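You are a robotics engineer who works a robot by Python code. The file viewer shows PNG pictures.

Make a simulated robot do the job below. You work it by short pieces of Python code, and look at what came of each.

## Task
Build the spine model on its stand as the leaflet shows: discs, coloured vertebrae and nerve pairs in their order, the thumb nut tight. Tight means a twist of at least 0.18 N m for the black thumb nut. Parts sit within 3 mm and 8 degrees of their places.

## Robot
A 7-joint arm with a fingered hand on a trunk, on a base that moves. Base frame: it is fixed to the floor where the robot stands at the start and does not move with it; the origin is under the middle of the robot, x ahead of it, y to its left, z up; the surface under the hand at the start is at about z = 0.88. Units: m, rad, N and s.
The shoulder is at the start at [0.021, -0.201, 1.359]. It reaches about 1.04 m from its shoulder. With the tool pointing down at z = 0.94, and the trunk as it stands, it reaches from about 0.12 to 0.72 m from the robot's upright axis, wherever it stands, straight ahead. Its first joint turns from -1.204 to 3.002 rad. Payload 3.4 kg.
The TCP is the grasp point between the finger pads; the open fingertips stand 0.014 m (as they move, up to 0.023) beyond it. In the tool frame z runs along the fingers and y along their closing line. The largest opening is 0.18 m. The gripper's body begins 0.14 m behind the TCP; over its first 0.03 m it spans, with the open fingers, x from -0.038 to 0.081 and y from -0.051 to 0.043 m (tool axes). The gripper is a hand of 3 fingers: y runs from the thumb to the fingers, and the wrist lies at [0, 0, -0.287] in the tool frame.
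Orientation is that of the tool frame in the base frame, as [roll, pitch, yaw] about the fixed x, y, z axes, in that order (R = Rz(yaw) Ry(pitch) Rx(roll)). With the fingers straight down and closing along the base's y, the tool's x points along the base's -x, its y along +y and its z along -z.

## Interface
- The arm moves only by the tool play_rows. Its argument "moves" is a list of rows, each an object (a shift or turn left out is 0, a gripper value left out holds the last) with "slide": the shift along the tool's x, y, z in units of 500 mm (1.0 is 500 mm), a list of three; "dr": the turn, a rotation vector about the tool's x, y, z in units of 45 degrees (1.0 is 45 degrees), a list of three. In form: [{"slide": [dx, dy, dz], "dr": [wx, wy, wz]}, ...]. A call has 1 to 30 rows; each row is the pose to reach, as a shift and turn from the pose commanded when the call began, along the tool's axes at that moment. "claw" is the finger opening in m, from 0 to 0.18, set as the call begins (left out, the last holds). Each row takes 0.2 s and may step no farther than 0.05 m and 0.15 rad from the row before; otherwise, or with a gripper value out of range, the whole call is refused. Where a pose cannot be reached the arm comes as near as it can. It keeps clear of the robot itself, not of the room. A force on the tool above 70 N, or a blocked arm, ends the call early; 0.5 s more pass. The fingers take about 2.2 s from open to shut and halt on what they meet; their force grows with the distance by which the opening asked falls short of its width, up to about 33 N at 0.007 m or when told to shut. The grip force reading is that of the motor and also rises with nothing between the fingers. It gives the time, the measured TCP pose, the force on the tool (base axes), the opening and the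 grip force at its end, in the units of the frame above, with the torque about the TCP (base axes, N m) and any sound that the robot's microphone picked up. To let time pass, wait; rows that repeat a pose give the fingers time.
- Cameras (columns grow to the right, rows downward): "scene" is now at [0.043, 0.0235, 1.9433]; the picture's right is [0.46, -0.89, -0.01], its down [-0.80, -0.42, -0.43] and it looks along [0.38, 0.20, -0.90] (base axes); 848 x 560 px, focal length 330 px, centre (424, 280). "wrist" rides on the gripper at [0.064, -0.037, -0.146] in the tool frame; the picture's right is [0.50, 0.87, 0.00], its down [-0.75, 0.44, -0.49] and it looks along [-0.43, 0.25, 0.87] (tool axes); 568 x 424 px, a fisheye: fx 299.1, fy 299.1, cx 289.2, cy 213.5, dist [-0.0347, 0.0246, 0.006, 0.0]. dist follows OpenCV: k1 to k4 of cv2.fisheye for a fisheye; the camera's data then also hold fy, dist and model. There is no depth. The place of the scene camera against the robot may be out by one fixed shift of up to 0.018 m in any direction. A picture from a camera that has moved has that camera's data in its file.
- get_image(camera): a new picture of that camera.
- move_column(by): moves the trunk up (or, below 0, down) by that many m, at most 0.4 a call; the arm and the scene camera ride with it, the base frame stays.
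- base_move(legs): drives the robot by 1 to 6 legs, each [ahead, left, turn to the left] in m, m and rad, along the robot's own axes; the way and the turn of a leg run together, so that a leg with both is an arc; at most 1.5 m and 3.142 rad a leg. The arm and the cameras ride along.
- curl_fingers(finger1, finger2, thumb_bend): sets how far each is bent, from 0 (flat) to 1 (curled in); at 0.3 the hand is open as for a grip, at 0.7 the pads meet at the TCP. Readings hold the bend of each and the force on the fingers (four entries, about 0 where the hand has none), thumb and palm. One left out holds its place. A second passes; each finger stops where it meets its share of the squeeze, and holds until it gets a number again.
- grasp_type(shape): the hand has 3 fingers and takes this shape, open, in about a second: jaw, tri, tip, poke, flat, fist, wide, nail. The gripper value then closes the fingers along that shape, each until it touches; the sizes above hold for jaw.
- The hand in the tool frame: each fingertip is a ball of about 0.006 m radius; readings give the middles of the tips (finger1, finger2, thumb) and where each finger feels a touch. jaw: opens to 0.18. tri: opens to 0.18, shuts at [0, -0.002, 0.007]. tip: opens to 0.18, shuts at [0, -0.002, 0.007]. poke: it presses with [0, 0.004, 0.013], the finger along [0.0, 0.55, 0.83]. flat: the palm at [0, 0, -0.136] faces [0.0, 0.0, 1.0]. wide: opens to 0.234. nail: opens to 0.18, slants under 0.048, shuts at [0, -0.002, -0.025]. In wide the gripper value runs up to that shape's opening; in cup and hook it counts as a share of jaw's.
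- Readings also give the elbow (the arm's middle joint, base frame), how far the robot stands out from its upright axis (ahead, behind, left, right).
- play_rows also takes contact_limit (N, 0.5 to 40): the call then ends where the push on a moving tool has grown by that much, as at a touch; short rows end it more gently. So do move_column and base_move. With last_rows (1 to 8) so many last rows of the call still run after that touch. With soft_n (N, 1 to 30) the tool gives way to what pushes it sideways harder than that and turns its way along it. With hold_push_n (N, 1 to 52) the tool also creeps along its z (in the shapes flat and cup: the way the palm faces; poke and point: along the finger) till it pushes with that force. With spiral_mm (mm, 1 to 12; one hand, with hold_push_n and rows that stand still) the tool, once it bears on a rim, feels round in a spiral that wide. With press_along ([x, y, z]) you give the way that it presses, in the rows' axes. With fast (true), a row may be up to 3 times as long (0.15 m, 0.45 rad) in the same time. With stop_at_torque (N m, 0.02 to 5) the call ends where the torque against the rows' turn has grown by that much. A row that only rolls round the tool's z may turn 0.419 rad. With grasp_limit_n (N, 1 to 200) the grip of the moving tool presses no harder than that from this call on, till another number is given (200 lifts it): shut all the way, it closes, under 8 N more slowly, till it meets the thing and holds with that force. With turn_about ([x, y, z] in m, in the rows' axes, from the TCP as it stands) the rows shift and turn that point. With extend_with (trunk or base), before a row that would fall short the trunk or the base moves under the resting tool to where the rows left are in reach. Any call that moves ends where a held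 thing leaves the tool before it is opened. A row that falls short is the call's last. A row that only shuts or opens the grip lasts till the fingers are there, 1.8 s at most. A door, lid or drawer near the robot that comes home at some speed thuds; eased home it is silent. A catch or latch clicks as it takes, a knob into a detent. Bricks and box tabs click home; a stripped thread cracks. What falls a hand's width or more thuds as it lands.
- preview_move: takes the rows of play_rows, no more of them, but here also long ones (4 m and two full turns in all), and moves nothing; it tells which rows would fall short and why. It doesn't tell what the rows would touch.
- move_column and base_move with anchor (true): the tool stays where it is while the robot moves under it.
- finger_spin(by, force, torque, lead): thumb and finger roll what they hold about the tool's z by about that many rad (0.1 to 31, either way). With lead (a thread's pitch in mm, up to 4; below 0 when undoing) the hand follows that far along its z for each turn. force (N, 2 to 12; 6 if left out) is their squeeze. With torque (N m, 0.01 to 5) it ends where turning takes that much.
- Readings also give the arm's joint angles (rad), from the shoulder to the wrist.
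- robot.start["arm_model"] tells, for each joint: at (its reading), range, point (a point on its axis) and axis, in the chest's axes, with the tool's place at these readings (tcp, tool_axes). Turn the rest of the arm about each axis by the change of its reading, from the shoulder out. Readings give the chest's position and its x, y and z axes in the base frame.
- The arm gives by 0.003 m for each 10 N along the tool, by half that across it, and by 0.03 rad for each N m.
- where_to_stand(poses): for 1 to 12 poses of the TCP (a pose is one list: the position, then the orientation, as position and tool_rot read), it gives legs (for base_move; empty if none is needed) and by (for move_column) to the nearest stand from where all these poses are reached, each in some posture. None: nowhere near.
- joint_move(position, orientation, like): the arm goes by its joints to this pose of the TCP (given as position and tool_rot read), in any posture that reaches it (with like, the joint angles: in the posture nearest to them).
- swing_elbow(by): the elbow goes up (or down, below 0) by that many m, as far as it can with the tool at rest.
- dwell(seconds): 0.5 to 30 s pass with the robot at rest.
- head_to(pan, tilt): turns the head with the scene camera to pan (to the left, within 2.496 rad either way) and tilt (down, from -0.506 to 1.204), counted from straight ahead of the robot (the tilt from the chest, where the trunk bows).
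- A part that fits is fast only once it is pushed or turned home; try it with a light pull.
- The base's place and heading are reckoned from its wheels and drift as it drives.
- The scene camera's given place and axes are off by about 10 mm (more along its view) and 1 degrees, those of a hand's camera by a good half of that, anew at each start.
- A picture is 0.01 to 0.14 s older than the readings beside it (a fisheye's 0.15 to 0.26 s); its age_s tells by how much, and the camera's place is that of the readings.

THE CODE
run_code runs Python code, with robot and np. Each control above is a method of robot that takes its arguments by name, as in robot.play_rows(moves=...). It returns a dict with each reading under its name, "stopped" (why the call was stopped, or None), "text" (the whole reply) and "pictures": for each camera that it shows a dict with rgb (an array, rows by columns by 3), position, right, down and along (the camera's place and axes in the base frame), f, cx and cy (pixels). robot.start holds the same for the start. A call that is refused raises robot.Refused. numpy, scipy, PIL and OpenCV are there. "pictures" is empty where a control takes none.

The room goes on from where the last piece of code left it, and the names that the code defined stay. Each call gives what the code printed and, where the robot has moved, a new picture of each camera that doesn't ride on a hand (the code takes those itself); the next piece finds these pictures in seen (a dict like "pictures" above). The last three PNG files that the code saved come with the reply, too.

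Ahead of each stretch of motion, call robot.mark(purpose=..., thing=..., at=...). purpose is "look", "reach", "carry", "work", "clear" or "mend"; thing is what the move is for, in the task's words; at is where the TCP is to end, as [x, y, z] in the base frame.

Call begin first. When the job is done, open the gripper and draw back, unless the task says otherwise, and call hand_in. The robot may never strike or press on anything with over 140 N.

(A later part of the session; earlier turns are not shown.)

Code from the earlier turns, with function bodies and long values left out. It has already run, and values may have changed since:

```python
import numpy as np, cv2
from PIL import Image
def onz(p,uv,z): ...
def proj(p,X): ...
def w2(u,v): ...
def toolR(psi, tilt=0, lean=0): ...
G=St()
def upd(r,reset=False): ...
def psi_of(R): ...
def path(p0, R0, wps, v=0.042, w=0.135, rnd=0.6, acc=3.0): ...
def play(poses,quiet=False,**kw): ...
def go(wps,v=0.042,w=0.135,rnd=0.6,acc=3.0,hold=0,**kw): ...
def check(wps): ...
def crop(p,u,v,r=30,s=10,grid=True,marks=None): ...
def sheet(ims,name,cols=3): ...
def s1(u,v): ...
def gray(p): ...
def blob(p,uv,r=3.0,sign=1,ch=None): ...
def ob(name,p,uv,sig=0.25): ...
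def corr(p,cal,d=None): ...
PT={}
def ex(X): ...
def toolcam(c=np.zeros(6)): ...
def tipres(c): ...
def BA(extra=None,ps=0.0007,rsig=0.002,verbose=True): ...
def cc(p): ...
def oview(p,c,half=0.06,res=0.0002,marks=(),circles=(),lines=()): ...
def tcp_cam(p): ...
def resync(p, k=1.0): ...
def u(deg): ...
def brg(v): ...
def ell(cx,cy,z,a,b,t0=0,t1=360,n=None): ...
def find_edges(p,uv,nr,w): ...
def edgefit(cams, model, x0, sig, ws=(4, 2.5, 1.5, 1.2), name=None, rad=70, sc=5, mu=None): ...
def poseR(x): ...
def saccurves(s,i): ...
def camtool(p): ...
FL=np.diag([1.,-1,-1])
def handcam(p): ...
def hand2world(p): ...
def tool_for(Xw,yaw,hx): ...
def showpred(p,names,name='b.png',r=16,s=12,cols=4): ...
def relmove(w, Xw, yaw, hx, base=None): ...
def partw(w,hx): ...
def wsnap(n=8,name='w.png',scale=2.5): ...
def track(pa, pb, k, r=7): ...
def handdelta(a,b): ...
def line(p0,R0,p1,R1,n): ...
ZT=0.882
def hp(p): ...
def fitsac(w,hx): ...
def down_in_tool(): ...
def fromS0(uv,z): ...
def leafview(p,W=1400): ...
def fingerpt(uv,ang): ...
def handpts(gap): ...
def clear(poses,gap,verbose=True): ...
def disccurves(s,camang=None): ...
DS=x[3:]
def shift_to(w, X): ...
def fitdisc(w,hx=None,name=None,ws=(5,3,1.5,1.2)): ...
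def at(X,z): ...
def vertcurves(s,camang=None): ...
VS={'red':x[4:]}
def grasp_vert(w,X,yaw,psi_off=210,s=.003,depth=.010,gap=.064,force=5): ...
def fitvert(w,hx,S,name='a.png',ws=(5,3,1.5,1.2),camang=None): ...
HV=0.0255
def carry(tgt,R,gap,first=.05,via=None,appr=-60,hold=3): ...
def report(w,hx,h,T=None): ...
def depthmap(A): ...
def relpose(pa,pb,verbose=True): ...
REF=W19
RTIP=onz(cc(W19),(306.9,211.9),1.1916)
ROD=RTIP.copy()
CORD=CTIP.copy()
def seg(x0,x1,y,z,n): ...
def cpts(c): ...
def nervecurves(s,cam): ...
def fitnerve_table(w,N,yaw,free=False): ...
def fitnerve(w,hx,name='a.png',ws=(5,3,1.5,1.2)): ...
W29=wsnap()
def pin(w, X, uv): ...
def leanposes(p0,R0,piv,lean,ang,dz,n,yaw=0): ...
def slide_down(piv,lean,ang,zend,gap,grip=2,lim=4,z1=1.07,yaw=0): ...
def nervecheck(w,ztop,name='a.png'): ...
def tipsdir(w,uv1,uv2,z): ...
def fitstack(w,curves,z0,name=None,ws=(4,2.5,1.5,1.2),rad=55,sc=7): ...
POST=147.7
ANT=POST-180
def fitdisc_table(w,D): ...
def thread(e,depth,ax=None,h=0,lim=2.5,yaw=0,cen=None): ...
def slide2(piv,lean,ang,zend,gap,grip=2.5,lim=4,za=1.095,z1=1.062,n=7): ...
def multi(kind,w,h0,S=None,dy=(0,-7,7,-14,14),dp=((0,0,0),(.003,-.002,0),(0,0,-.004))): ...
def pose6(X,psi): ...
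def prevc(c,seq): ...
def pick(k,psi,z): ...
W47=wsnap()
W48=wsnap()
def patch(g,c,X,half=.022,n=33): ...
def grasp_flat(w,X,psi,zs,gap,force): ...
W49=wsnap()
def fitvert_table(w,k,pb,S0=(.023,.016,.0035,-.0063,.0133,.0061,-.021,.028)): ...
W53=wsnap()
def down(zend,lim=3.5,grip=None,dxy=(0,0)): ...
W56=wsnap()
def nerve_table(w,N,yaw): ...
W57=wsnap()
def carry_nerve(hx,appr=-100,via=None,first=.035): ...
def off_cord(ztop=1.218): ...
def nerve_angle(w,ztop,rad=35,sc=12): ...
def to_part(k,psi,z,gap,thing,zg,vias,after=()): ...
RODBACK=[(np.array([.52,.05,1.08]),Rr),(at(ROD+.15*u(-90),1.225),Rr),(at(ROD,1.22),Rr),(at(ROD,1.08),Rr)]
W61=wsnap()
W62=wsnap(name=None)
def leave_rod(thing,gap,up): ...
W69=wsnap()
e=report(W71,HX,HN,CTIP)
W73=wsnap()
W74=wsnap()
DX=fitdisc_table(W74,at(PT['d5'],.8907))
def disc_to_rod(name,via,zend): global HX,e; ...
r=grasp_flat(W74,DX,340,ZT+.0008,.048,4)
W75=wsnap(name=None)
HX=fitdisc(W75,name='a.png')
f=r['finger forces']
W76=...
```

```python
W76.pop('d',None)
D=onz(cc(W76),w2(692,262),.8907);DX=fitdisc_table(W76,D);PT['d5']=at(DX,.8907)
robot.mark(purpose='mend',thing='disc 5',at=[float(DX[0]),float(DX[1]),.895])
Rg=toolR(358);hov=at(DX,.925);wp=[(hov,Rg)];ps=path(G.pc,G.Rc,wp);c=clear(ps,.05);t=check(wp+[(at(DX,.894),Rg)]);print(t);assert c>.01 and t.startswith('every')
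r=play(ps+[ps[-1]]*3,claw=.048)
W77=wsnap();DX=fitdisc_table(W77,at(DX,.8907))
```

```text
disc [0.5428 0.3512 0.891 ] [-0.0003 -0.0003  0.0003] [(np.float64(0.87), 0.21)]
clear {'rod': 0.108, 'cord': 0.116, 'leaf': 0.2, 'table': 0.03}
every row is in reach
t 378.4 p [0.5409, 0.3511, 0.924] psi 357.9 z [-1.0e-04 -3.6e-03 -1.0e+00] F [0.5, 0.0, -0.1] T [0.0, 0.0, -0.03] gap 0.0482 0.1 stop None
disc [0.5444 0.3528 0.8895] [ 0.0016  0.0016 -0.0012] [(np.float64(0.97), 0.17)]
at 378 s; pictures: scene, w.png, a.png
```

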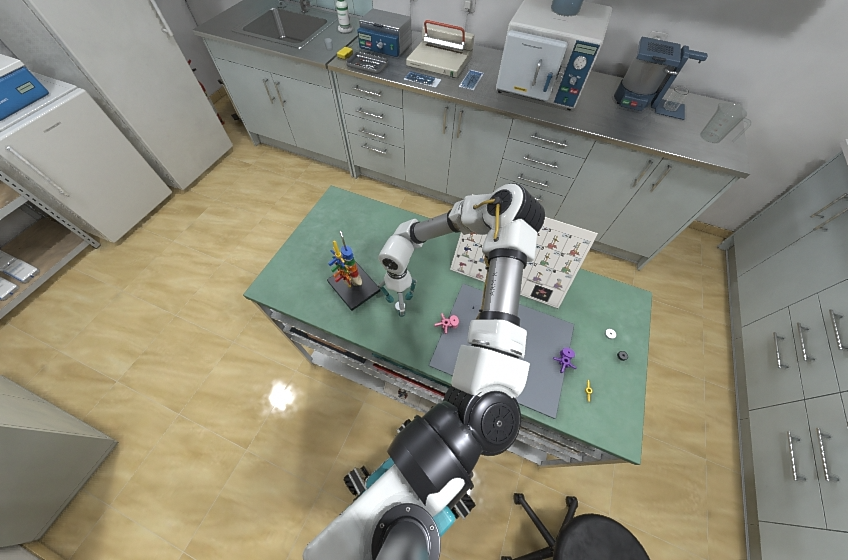

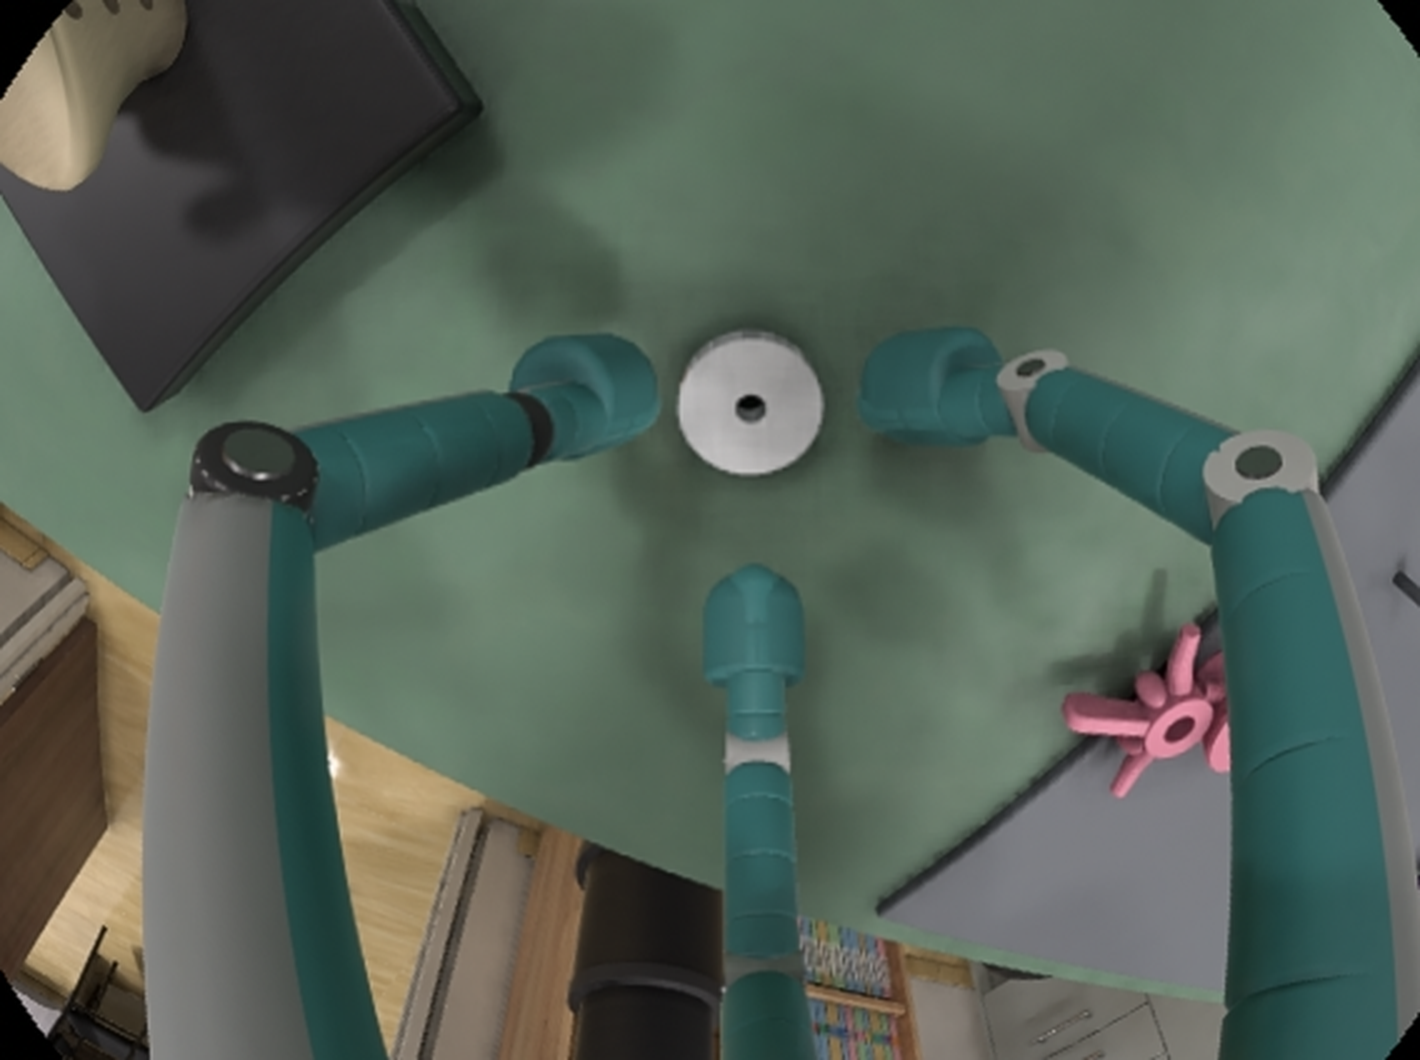

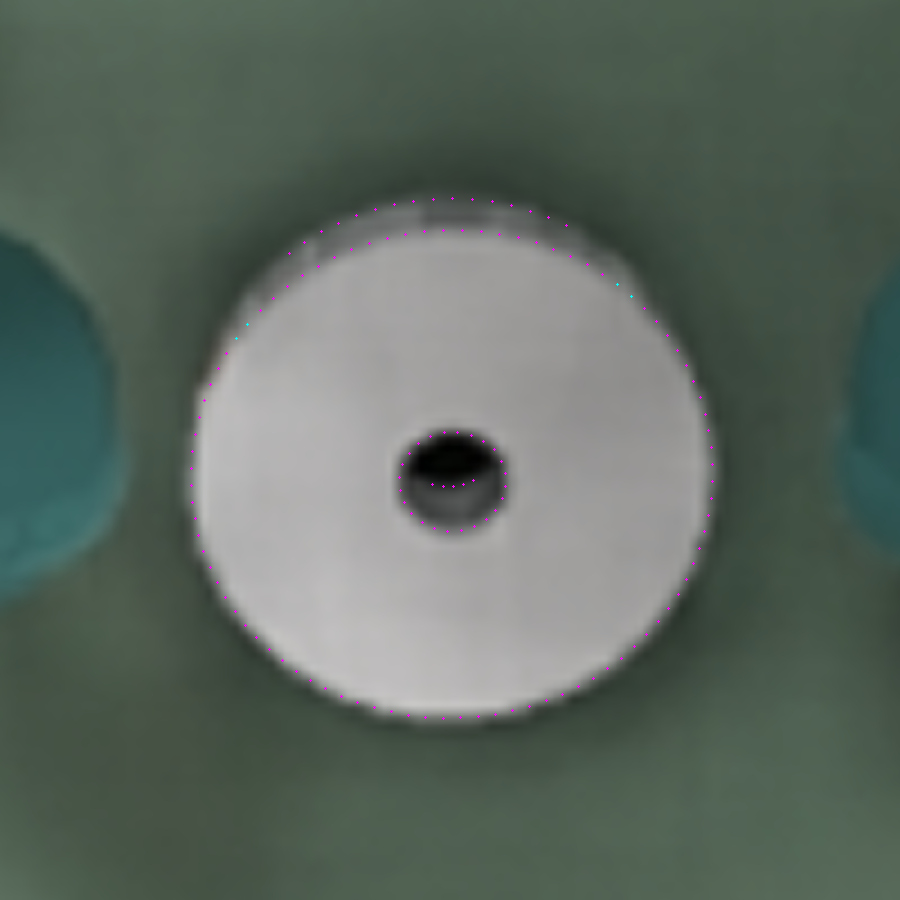

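```python
def grasp_low(w,X,psi,zs,gap,force):
    g=shift_to(w,[X[0],X[1],zs+.0128]);R=toolR(psi)@(hand2world(w)[0]@FL).T@w['cmd'][1]
    ps=path(G.pc,G.Rc,[(g+[0,0,.008],R)],v=.02,acc=2)+[(g+[0,0,dz],R) for dz in(.004,.002,.0007,-.0003,-.001,-.001)]
    r=play(ps,claw=gap,contact_limit=2.5,quiet=True);print(r['position'],r['ft_force'],r['finger forces'])
    r=play([(G.pc,G.Rc)]*2,claw=0.0,grasp_limit_n=force);print(r['finger forces'],r['fingertips'],r.get('touch'));return r
r=grasp_low(W77,DX,358,DX[2]-DS[2]+.0003,.048,6)
W78=wsnap(name=None); HX=fitdisc(W78,name='a.png')
```

```text
[0.5436, 0.3531, 0.8953] [0.1, -0.6, 1.0] [0.8, 0.0, 0.0, 0.0, 0.0, 0.0]
t 382.1 p [0.5435, 0.353, 0.8949] psi 358.3 z [-0.0021 -0.0025 -1.    ] F [0.1, 0.4, 0.0] T [-0.02, 0.02, -0.02] gap 0.0326 6.3 stop None
[6.0, 4.9, 0.0, 0.0, 5.4, 0.0] [[0.0197, 0.0109, 0.0068], [-0.0194, 0.011, 0.0067], [0.0002, -0.0209, 0.0063]] [[0.0159, 0.0087, 0.0076], [-0.0155, 0.0088, 0.0073], [0.0013, -0.0158, 0.007]]
disc [-0.2 -1.3 -3.9] [0.3 0.2] [0.4 0.4] [(np.float64(0.89), 0.15)]
at 382 s; pictures: scene, a.png
```

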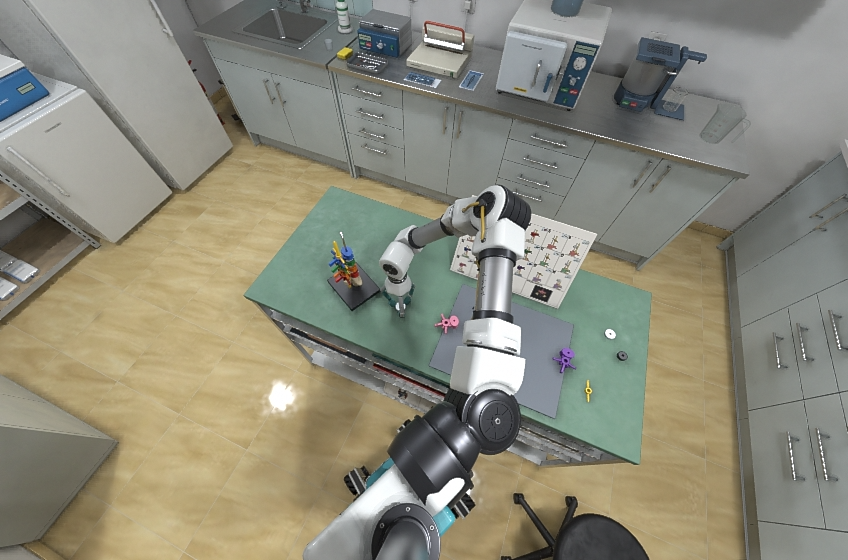

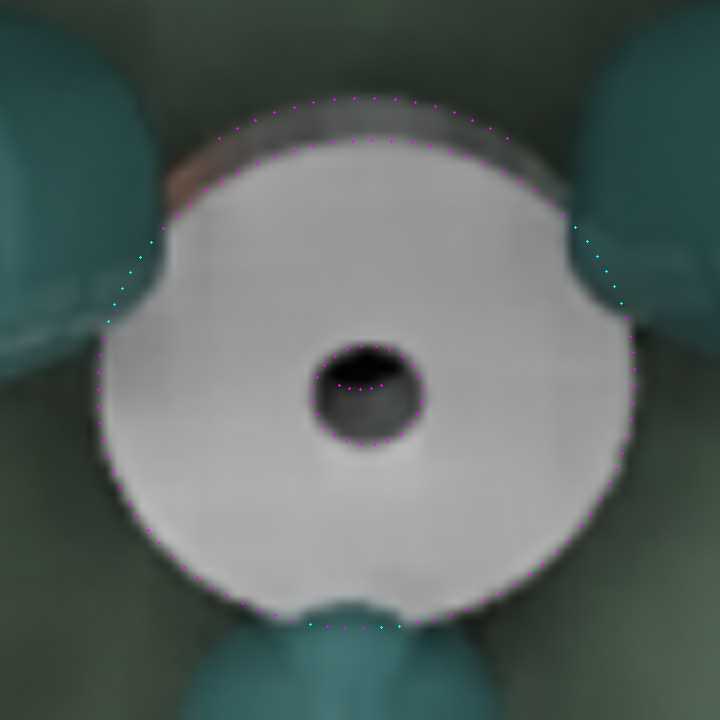

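```python
ims=[]
D5=np.array([.3663,-.2947,.887]);D6=at(PT['d6'],.887);D4=at(PT['d4'],.894)
for w,X,nm in [(W47,D5,'d5'),(W48,D5,'d5'),(W49,D5,'d5'),(W56,D5,'d5'),(W57,D5,'d5'),(W61,D5,'d5'),(W62,D5,'d5'),(W69,D5,'d5'),(W74,D5,'d5'),(W77,at(DX,.887),'d5 now'),(W78,at(DX,.887),'d5 now'),(W53,D6,'d6')]:
    uv=proj(cc(w),X);uv=np.clip(uv,[40,40],[527,383]);im=crop(w,*uv,40,4,grid=False);cv2.putText(im,nm,(5,20),0,.7,(255,255,0));ims.append(im)
sheet(ims,'a.png',4)
im=crop(W78,290,165,22,20,grid=False);Image.fromarray(im).save('b.png')
im=crop(W77,285,155,30,15,grid=False);Image.fromarray(im).save('c.png')
```

```text
at 382 s; pictures: a.png, b.png, c.png
```

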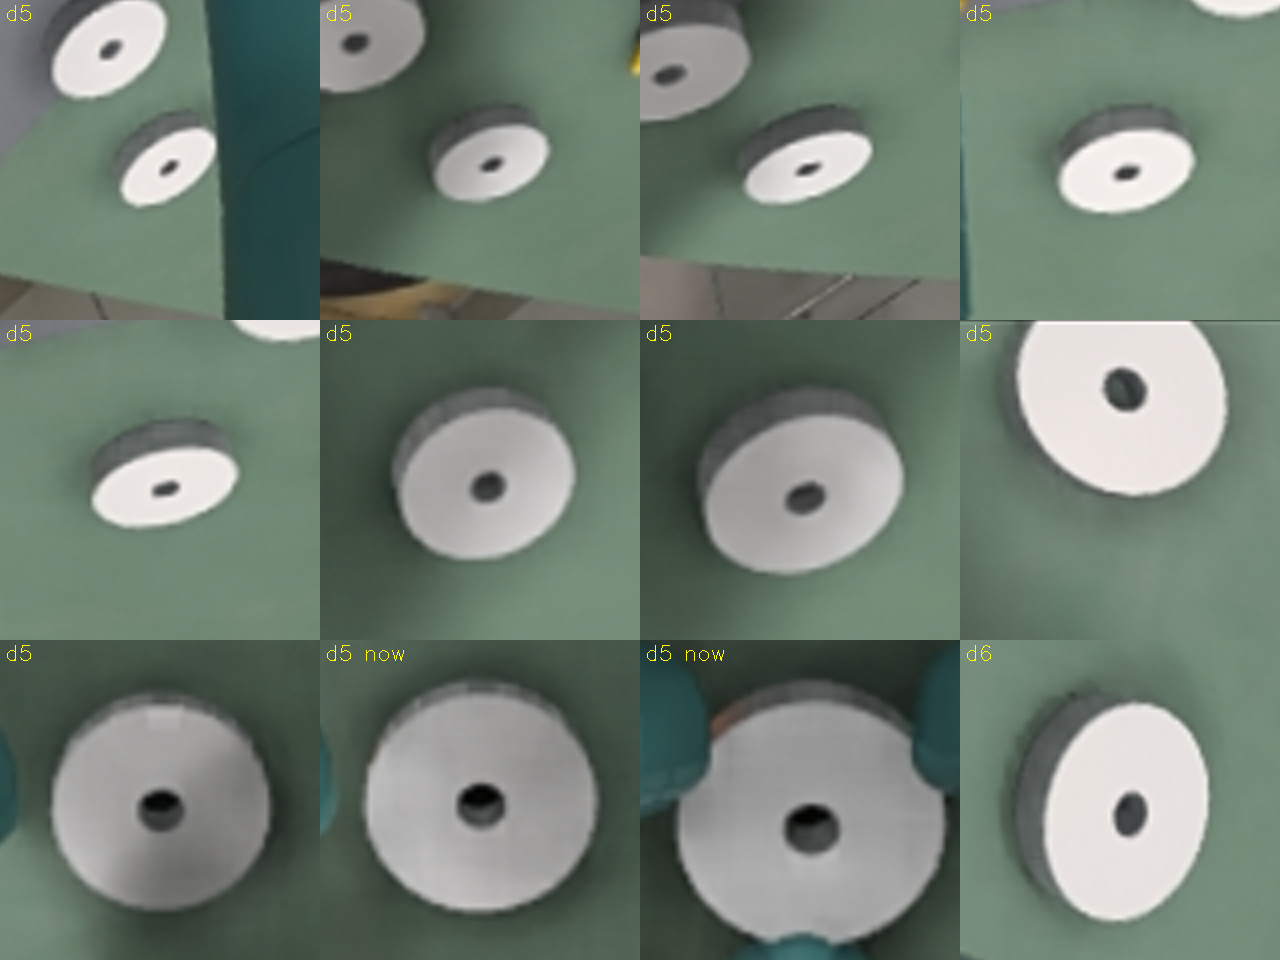

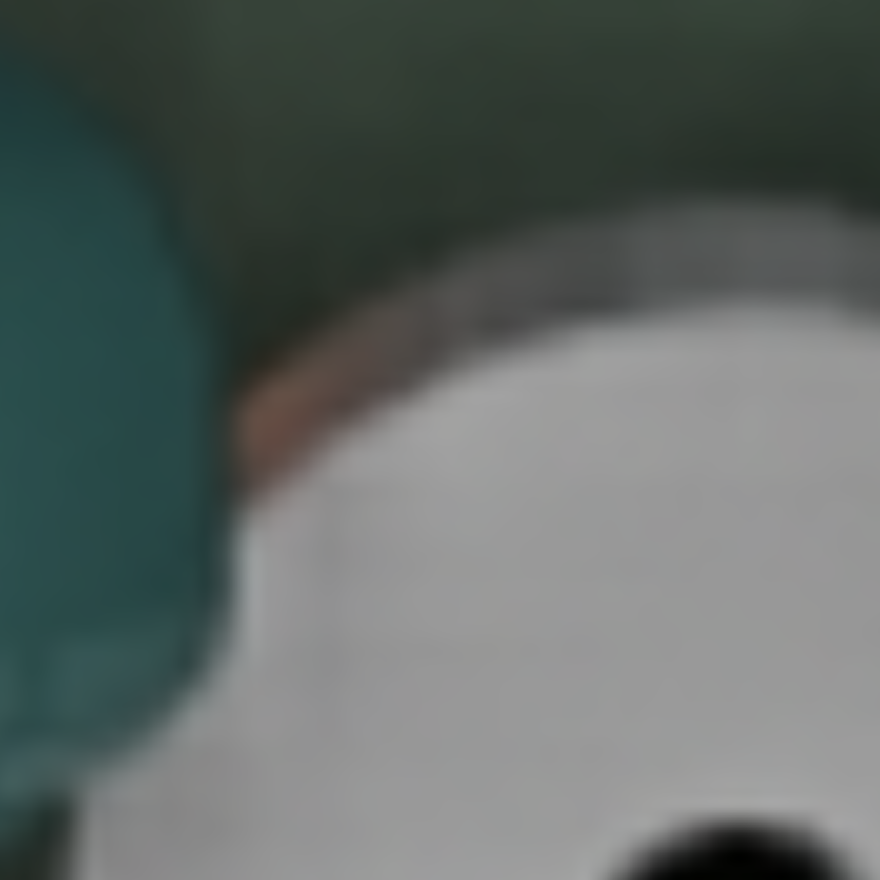

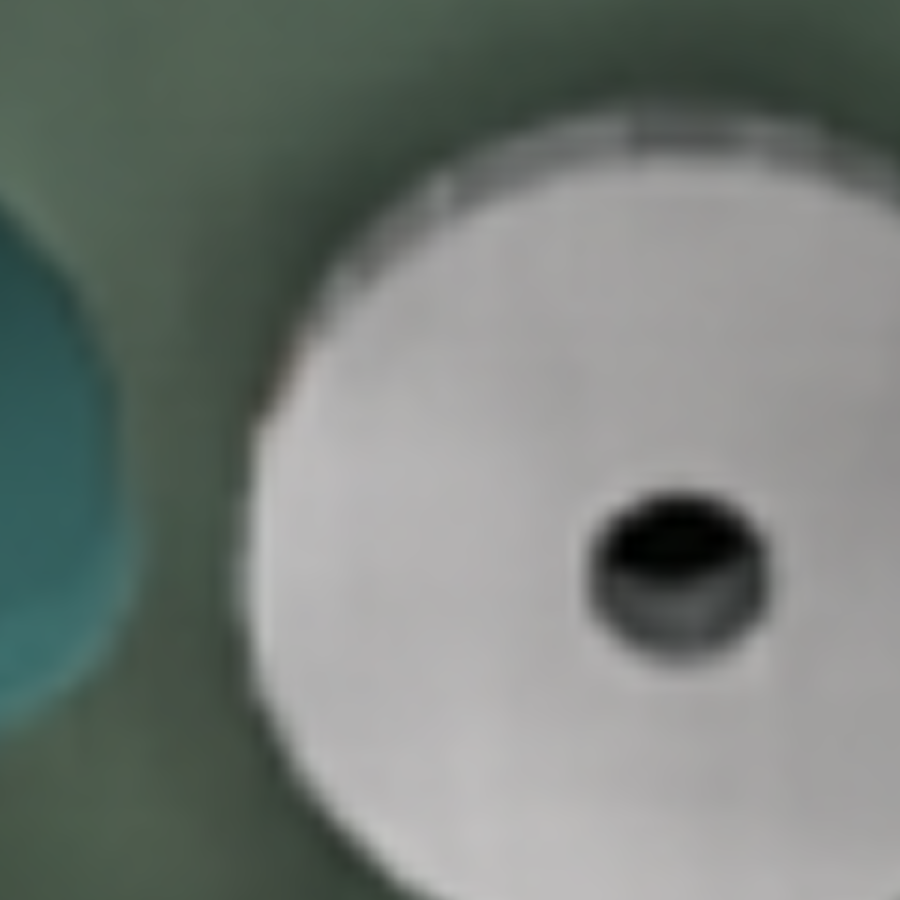

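```python
def carry(tgt,R,gap,first=.05,via=None,appr=-60,hold=3,v=.034):
    p0=G.pc.copy();mid=at(ROD+.14*u(appr),tgt[2]+.01)
    wp=[(p0+[0,0,first],G.Rc)]+(via or [])+[(mid,R),(tgt+[0,0,.022]+.03*u(appr),R),(tgt+[0,0,.011],R),(tgt,R)]
    ps=path(p0,G.Rc,wp,rnd=.5,v=v,acc=3.5);c=clear(ps,gap);t=check(wp);print(t,len(ps))
    assert c>0.004 and t.startswith('every')
    ps=ps+[ps[-1]]*hold
    return play(ps)
W79=disc_to_rod('disc 5',None,1.114)
```

```text
clear {'rod': 0.016, 'cord': 0.032, 'leaf': 0.192, 'table': 0.007}
every row is in reach 17
t 386.1 p [0.5792, 0.5404, 1.2085] psi 357.7 z [-1.0e-04 -3.6e-03 -1.0e+00] F [-0.5, 0.6, -1.0] T [-0.01, -0.02, 0.02] gap 0.0326 6.2 stop None
disc [ 0.2 -1.4 -3.9] [0.6 0.4] [0.4 0.4] [(np.float64(0.86), 0.16)]
relpose n 91 57 med 0.63 0.66 d [-2.6  0.1  1.  -0.3  0.8 -0.6] sd [0.36 0.3  0.1  0.15 0.24 0.11]
offset [-1.23  0.56  4.76] axis [ 0.006 -0.006  1.   ] yaw -2.2 hand-cmd [-1.6  0.7 -1.1]
RT [305.7 178. ]; CT [265.7 187. ];
at 386 s; pictures: scene, w.png, b.png
```

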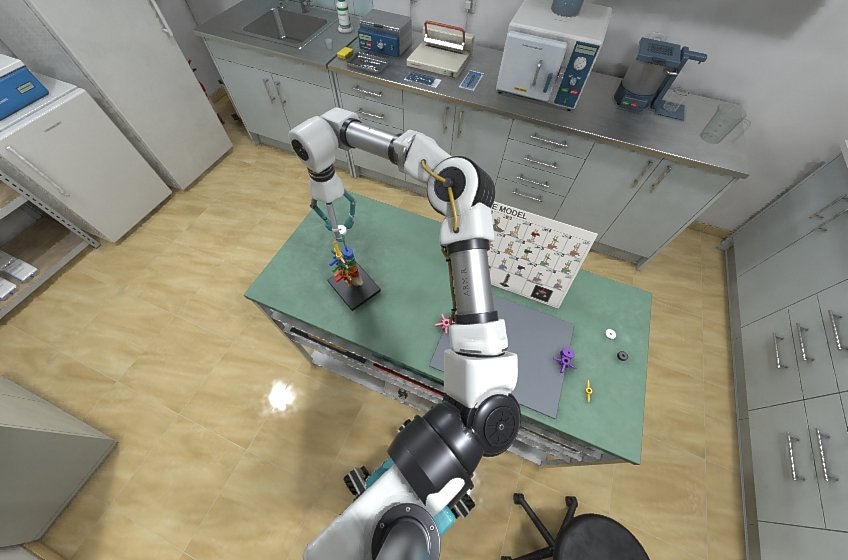

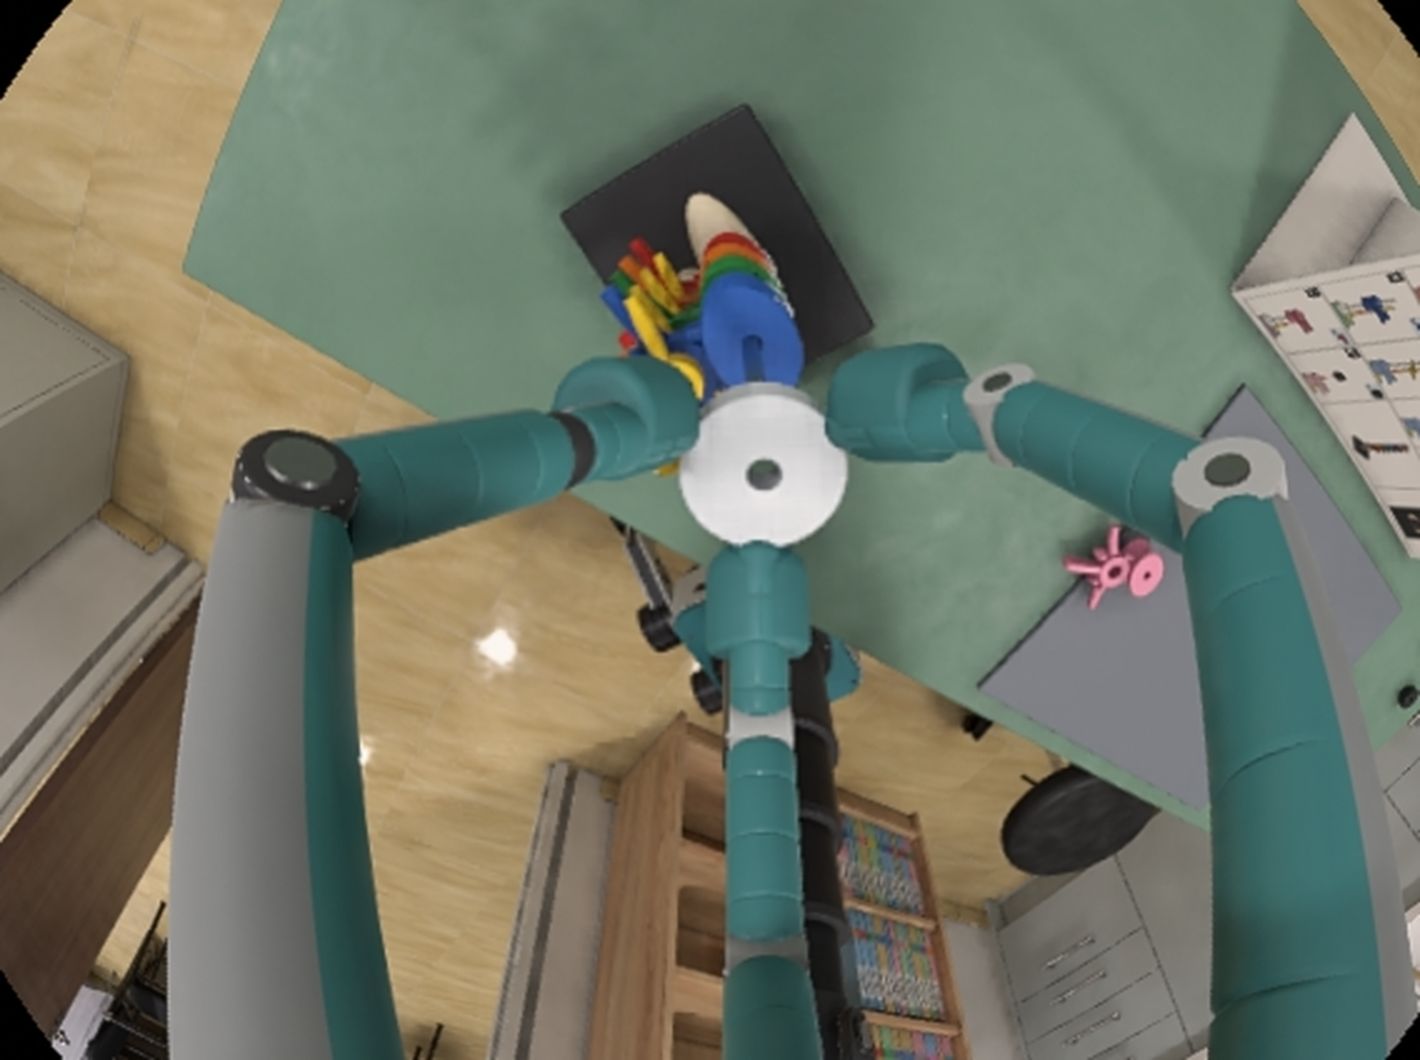

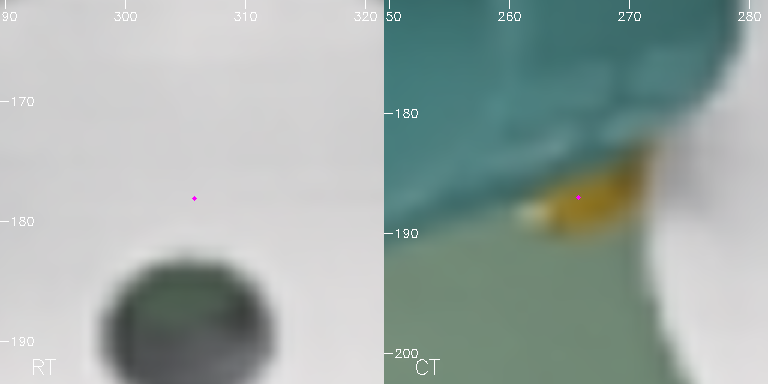

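```python
r=thread(e,.015)
if not r['stopped']: r=down(1.1125,lim=3.5,grip=4)
W80=wsnap()
```

```text
t 388.3 p [0.5807, 0.5392, 1.188] psi 357.7 z [-1.0e-04 -3.6e-03 -1.0e+00] F [0.3, 0.2, -0.5] T [0.03, -0.02, 0.02] gap 0.0325 6.0 stop None
time_s: 392.7
position: [0.5802, 0.5386, 1.1139]
tool_rot: [3.139, 0.0, -0.04]
ft_force: [0.5, -0.8, 2.6]
wrist_torque: [0.0, 0.03, -0.01]
finger_gap: 0.0315
finger_force: 4.3
shape: jaw
bend: [0.63, 0.63, 0.63]
finger forces: [4.1, 2.7, 0.0, 0.0, 4.2, 0.0]
fingertips: [[0.0201, 0.0113, 0.007], [-0.0186, 0.0111, 0.0067], [0.0003, -0.0211, 0.0079]]
touch: [[0.0154, 0.0083, 0.0074], [-0.0143, 0.0089, 0.0072], [0.0011, -0.0171, 0.0066]]
joint angles: [-1.025, 2.545, 0.583, 1.176, -0.873, 1.216, -0.298]
elbow: [0.4967, 0.2066, 1.5076]
joints allow a turn about the tool's z of: [3.316, -2.618]
trunk travel left (down, up): [-0.467, 0.075]
robot x, y, heading: [-0.0103, 0.1539, 1.012]
stands out: [0.731, 0.287, 0.261, 0.492]
chest position: [-0.0035, 0.1527, 1.3611]
chest axes: [[0.532, 0.8467, -0.006], [-0.8467, 0.532, 0.0044], [0.0069, 0.0027, 1.0]]
head pan, tilt: [-0.719, 1.051]
stopped in row 10: the force on the tool changed by as much as was asked; the commanded pose now lies on the row's line, as far along as the tool got
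t 392.7 p [0.5802, 0.5386, 1.1139] psi 357.7 z [-1.0e-04 -2.6e-03 -1.0e+00] F [0.5, -0.8, 2.6] T [0.0, 0.03, -0.01] gap 0.0315 4.3 stop stopped in row 10: the force on the tool changed by as much as was asked; the commanded pose now lies on the row's line, as far along as the tool got
[4.1, 2.7, 0.0, 0.0, 4.2, 0.0]
at 393 s; pictures: scene, w.png
```

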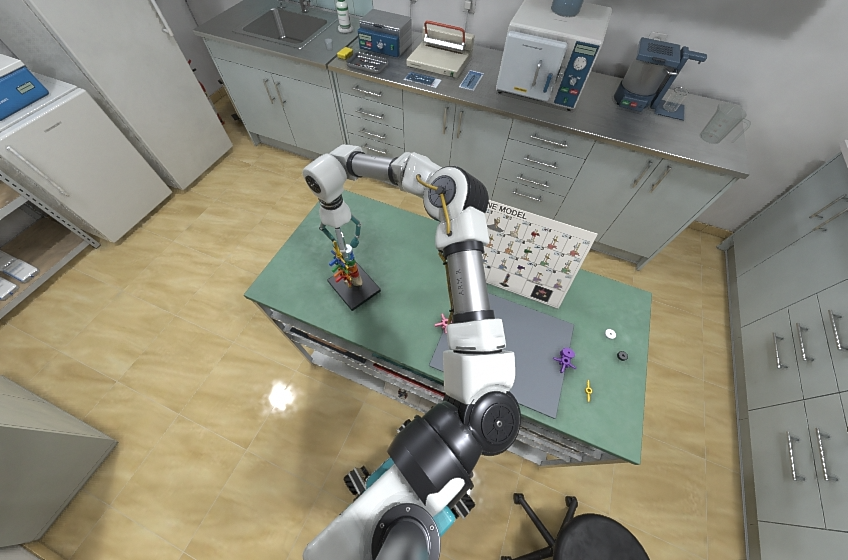

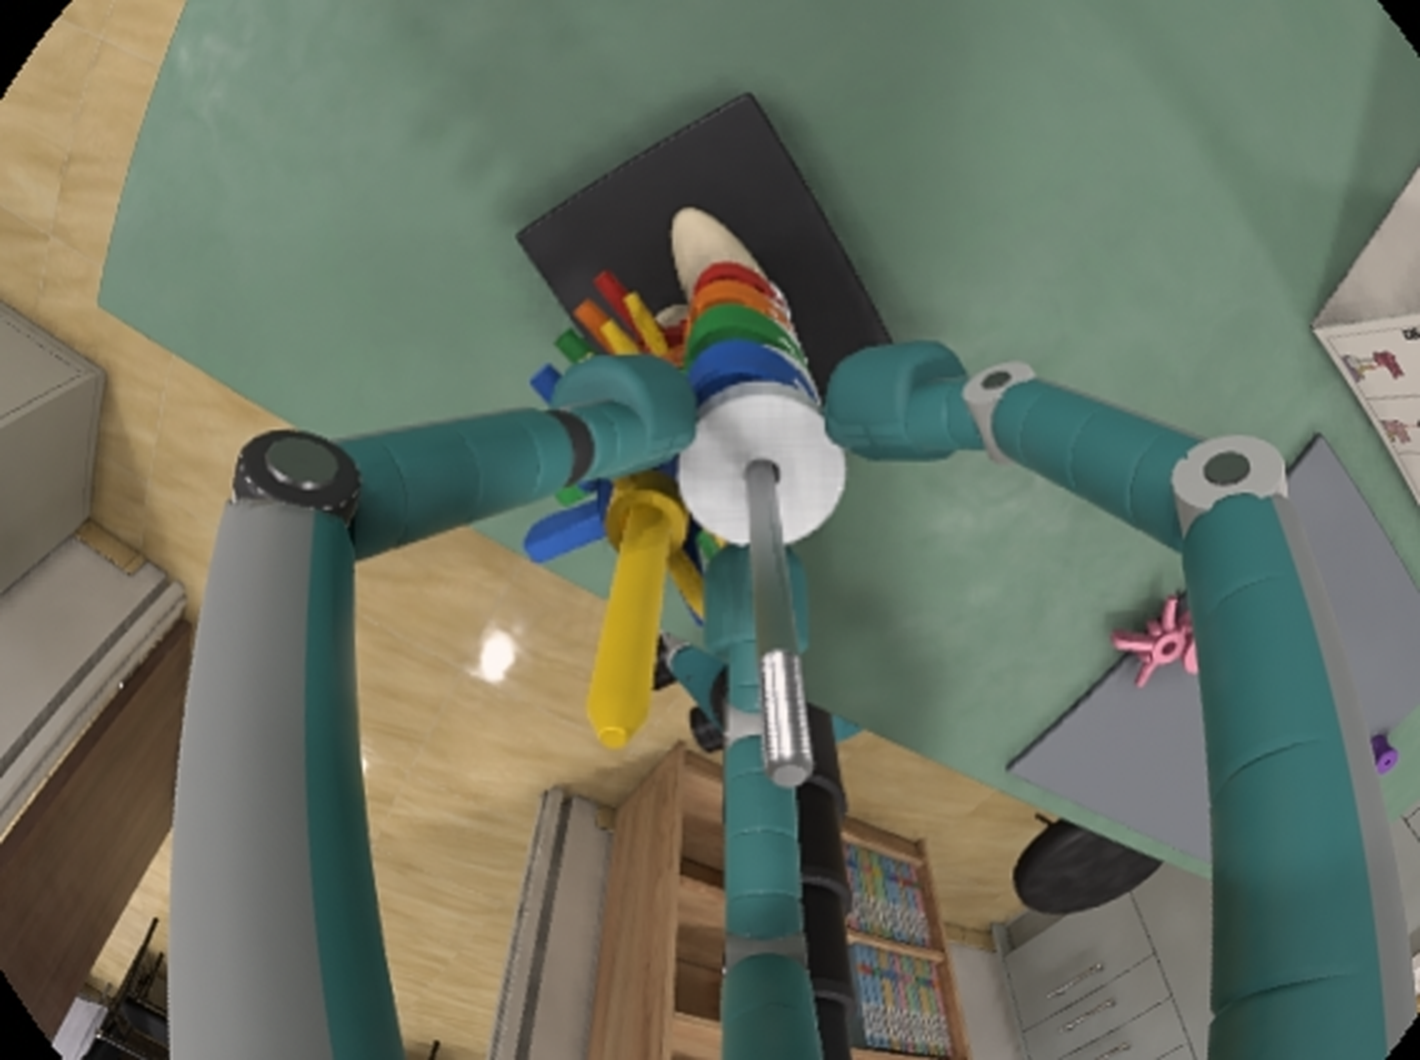

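```python
v=leave_rod('disc 5',.044,.018)
pb=170
r=to_part(PT['purp']+.003*u(pb),pb+210,.975,.044,'purple vertebra (L1)',.911,v+[(np.array([.61,.30,1.12]),toolR(364))],RODBACK)
W81=wsnap();VX=fitvert_table(W81,'purp',pb,S0=(.0203,.0148,.0035,-.0064,.0131,.0061,-.021,.028))
```

```text
t 394.1 p [0.5811, 0.5378, 1.1127] psi 357.7 z [-1.0e-04 -3.6e-03 -1.0e+00] F [0.2, -0.6, 0.1] T [-0.04, 0.0, -0.01] gap 0.0439 0.0 stop None
[0.0, 0.1, 0.0, 0.0, 0.0, 0.1]
clear {'rod': 0.017, 'cord': 0.016, 'leaf': 0.166, 'table': 0.08}
21 every row is in reach
t 400.1 p [0.538, -0.2364, 0.9744] psi 20.1 z [ 0.0028 -0.0017 -1.    ] F [-0.3, -0.3, 0.3] T [0.03, 0.01, -0.01] gap 0.0441 0.0 stop None
[-1.079, 0.461, 1.485, 1.759, -1.984, 1.775, -1.857] [0.1849, -0.2918, 1.2052]
purp [ 0.5416 -0.2357  0.9151] 170.5 [ 0.0203  0.0152  0.0034 -0.0064  0.0132  0.0063 -0.0067  0.0281] 0.85 1
at 400 s; pictures: scene, w.png, tmp.png
```

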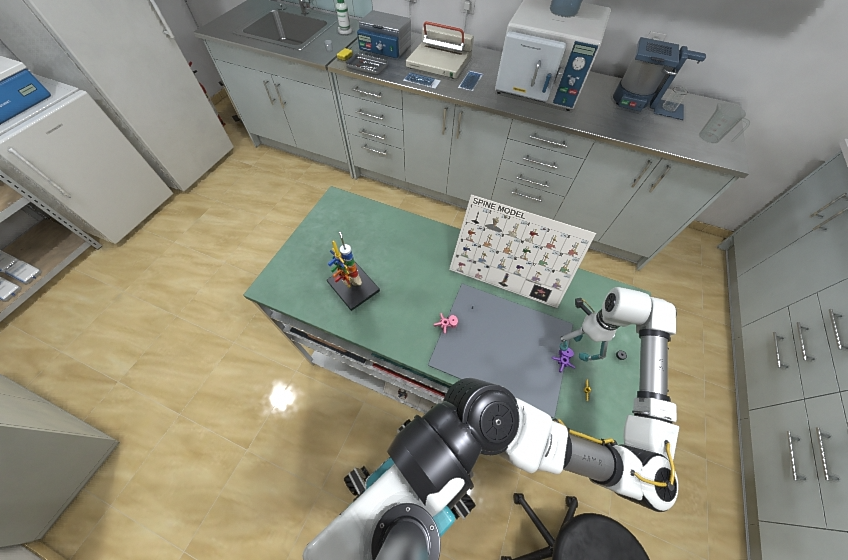

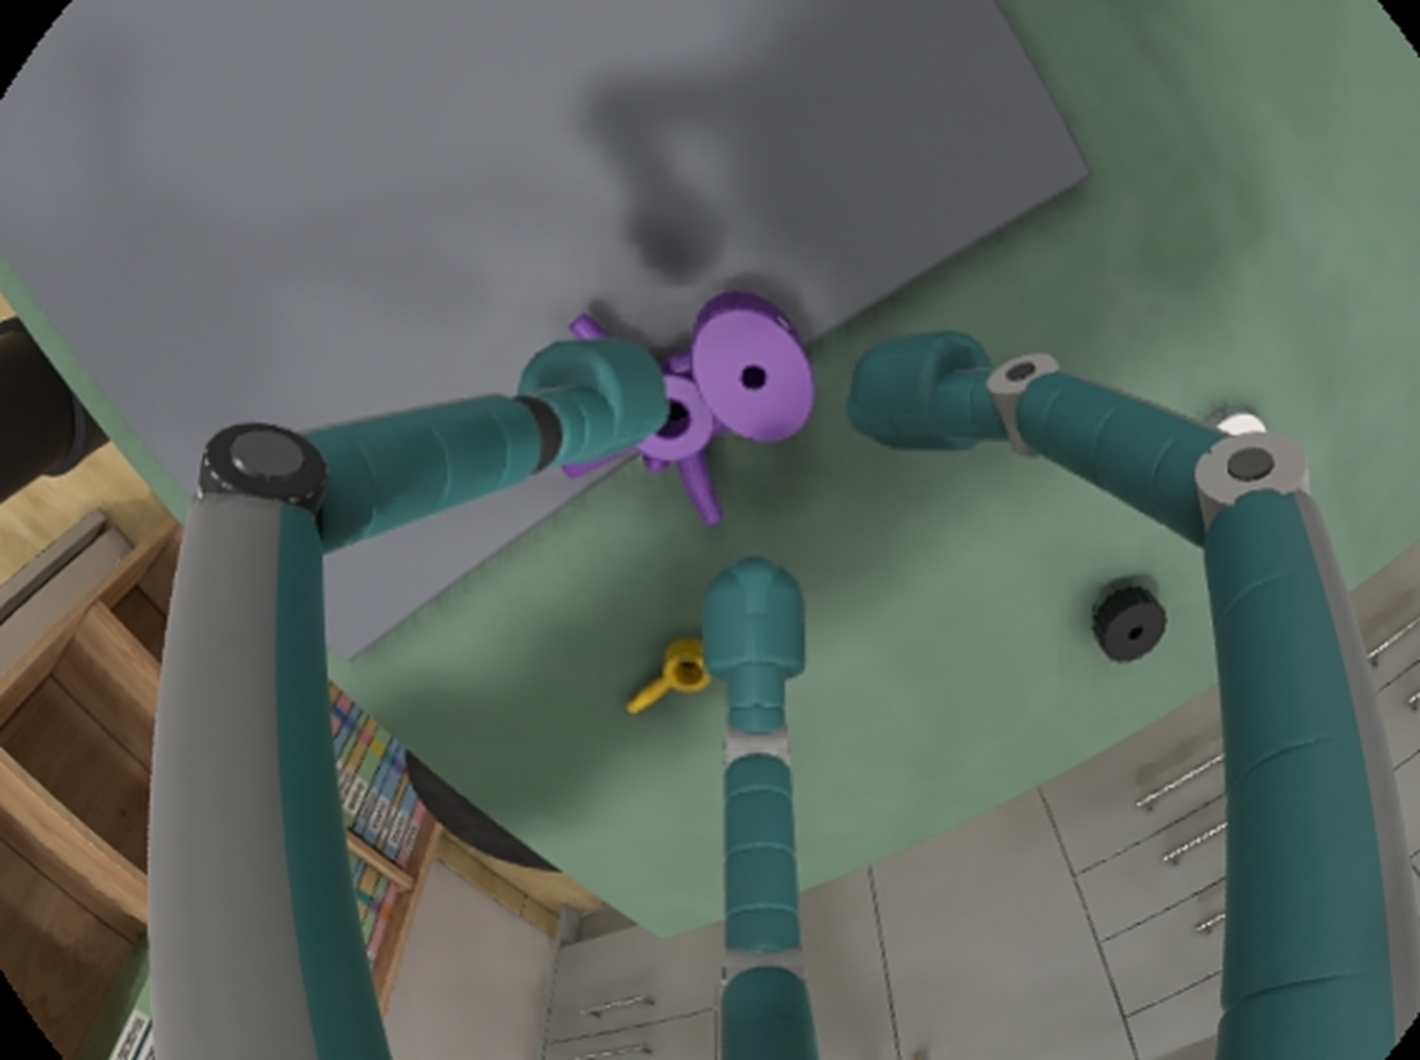

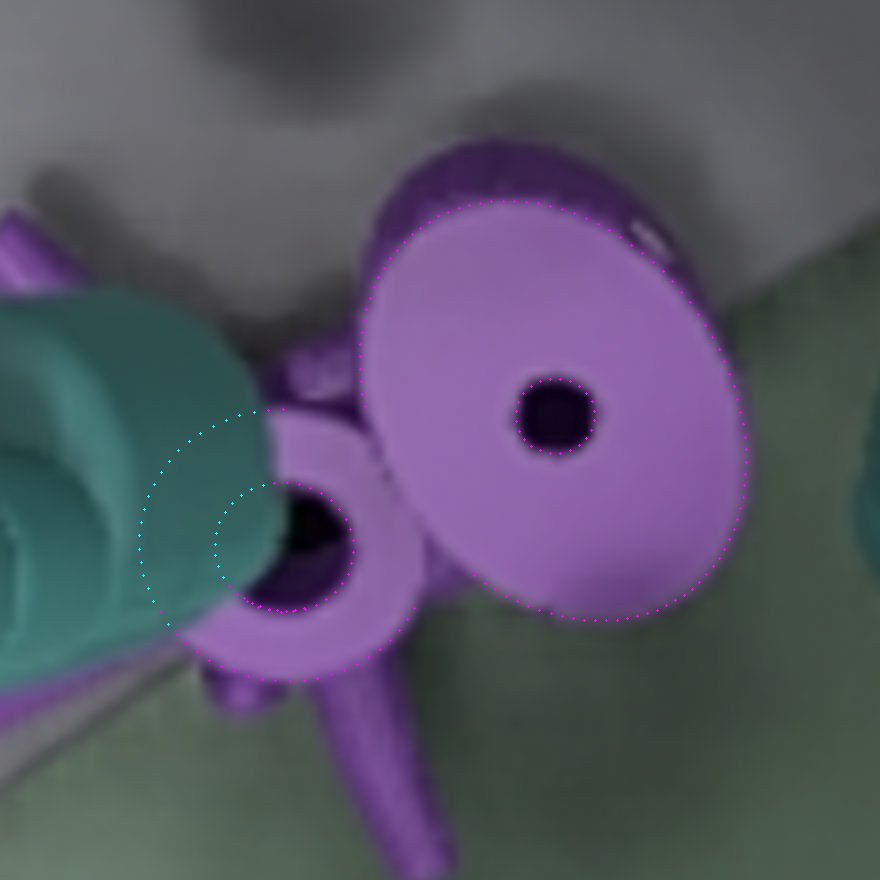

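```python
VS['purp'][6]=-.021
r=grasp_vert(W81,VX[:3]+.0006*u(80),np.degrees(VX[3]),gap=.054,depth=.012,force=6.5)
W82=wsnap(name=None); HX=multi('v',W82,np.r_[.0025*u(-30)[:2],.005,0,0,np.radians(149)],VS['purp'])
```

```text
t 401.5 p [0.5373, -0.2333, 0.9089] psi 20.6 z [ 4.e-03  9.e-04 -1.e+00] F [0.2, -0.7, 0.1] T [-0.02, -0.02, 0.0] gap 0.0539 0.0 stop None
t 403.2 p [0.5375, -0.2331, 0.9089] psi 20.6 z [ 0.0058  0.0016 -1.    ] F [-0.5, 0.9, 0.3] T [-0.02, 0.02, -0.01] gap 0.0305 4.5 stop None
[4.0, 3.6, 0.1, 0.0, 3.7, 0.0] [[0.0216, 0.0121, 0.0068], [-0.0194, 0.0106, 0.0071], [-0.0001, -0.0186, 0.0069]] [[0.0172, 0.0097, 0.0065], [-0.0143, 0.0115, 0.0075], [0.0018, -0.0151, 0.0066]]
vert [ 2.1 -4.1  6.1] [  1.2  -0.7 151. ] [0.2 0.2 0.1] [(np.float64(0.98), 0.23)]
at 403 s; pictures: scene, a.png
```

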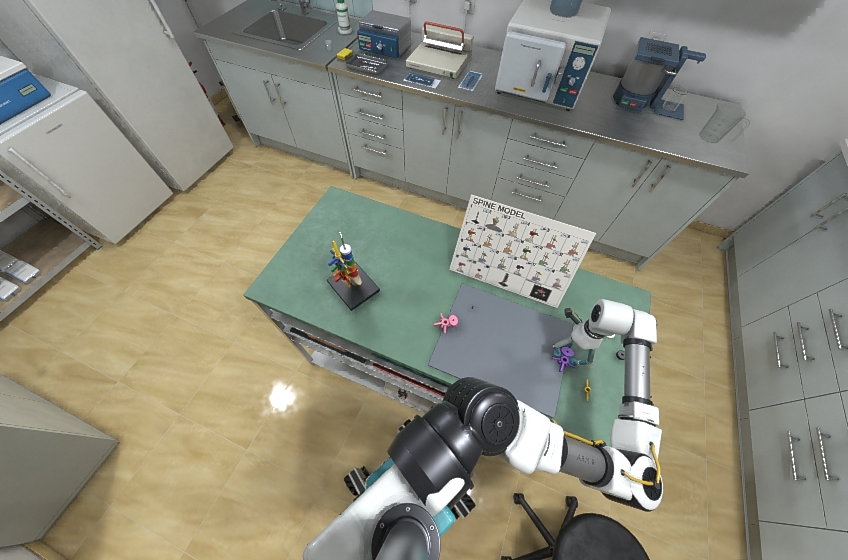

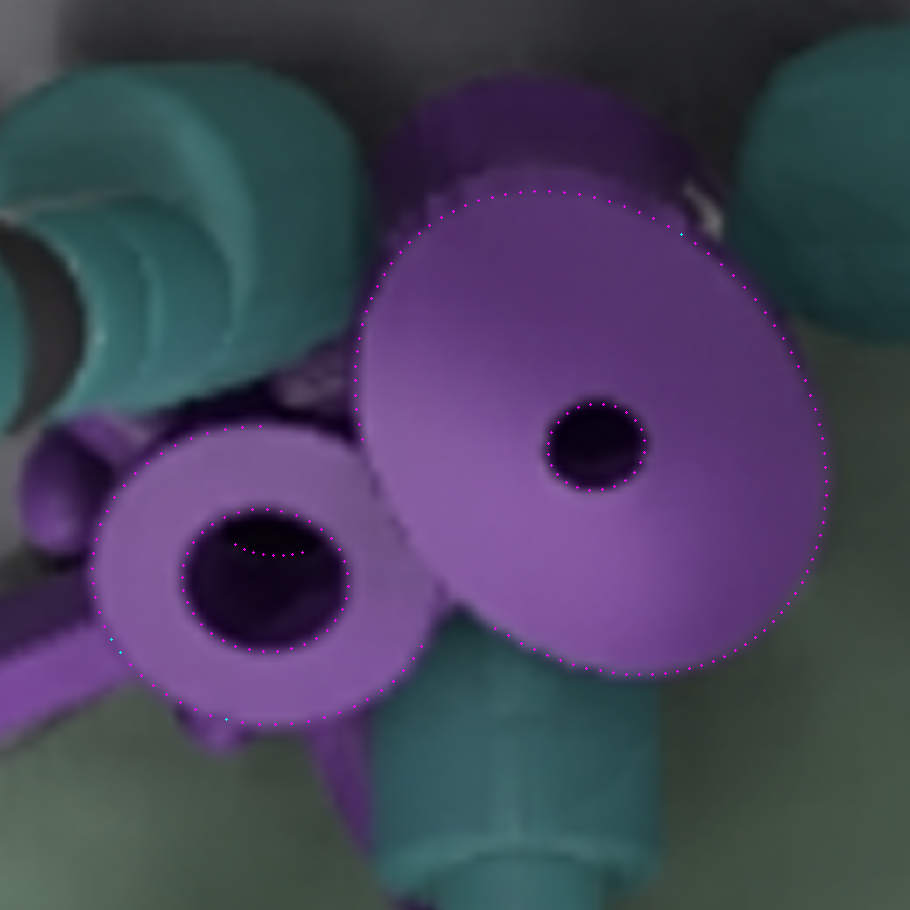

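```python
def carry(tgt,R,gap,first=.05,via=None,appr=-60,hold=3,v=.034):
    p0=G.pc.copy();mid=at(ROD+.14*u(appr),tgt[2]+.008)
    wp=[(p0+[0,0,first],G.Rc)]+(via or [])+[(mid,R),(tgt+[0,0,.020]+.03*u(appr),R),(tgt+[0,0,.011],R),(tgt,R)]
    while True:
        ps=path(p0,G.Rc,wp,rnd=.5,v=v,acc=3.5)
        if len(ps)<=30: break
        v+=.001
    c=clear(ps,gap);t=check(wp);print(t,len(ps),round(v,3))
    assert c>0.004 and t.startswith('every') and v<.049
    return play(ps+[ps[-1]]*hold)
tgt,R=tool_for(RTIP+[0,0,HV+.008],POST,np.r_[HX[:3],0,0,HX[5]])
robot.mark(purpose='carry',thing='purple vertebra (L1)',at=[float(ROD[0]),float(ROD[1]),1.129])
r=carry(tgt,R,.032,first=.04,appr=-92)
W83=wsnap(); HX=multi('v',W83,HX,VS['purp']); relpose(REF,W83); e=report(W83,HX,HV)
```

```text
clear {'rod': 0.021, 'cord': 0.039, 'leaf': 0.145, 'table': 0.021}
every row is in reach 29 0.034
t 410.8 p [0.5792, 0.5403, 1.2183] psi 356.5 z [ 3.e-03 -8.e-04 -1.e+00] F [0.0, 0.8, 0.1] T [0.02, 0.01, -0.02] gap 0.0301 4.3 stop None
vert [ 1.9 -4.8  5. ] [1.00e-01 6.00e-01 1.51e+02] [0.3 0.2 0.1] [(np.float64(0.93), 0.26)]
relpose n 78 58 med 0.58 0.42 d [-0.5 -0.2  1.8  1.4  1.  -0.4] sd [0.4  0.34 0.1  0.17 0.27 0.13]
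offset [-0.1  -2.65  6.12] axis [0.008 0.001 1.   ] yaw 147.5 hand-cmd [ 0.4 -1.9 -0.8]
at 411 s; pictures: scene, w.png, a.png
```

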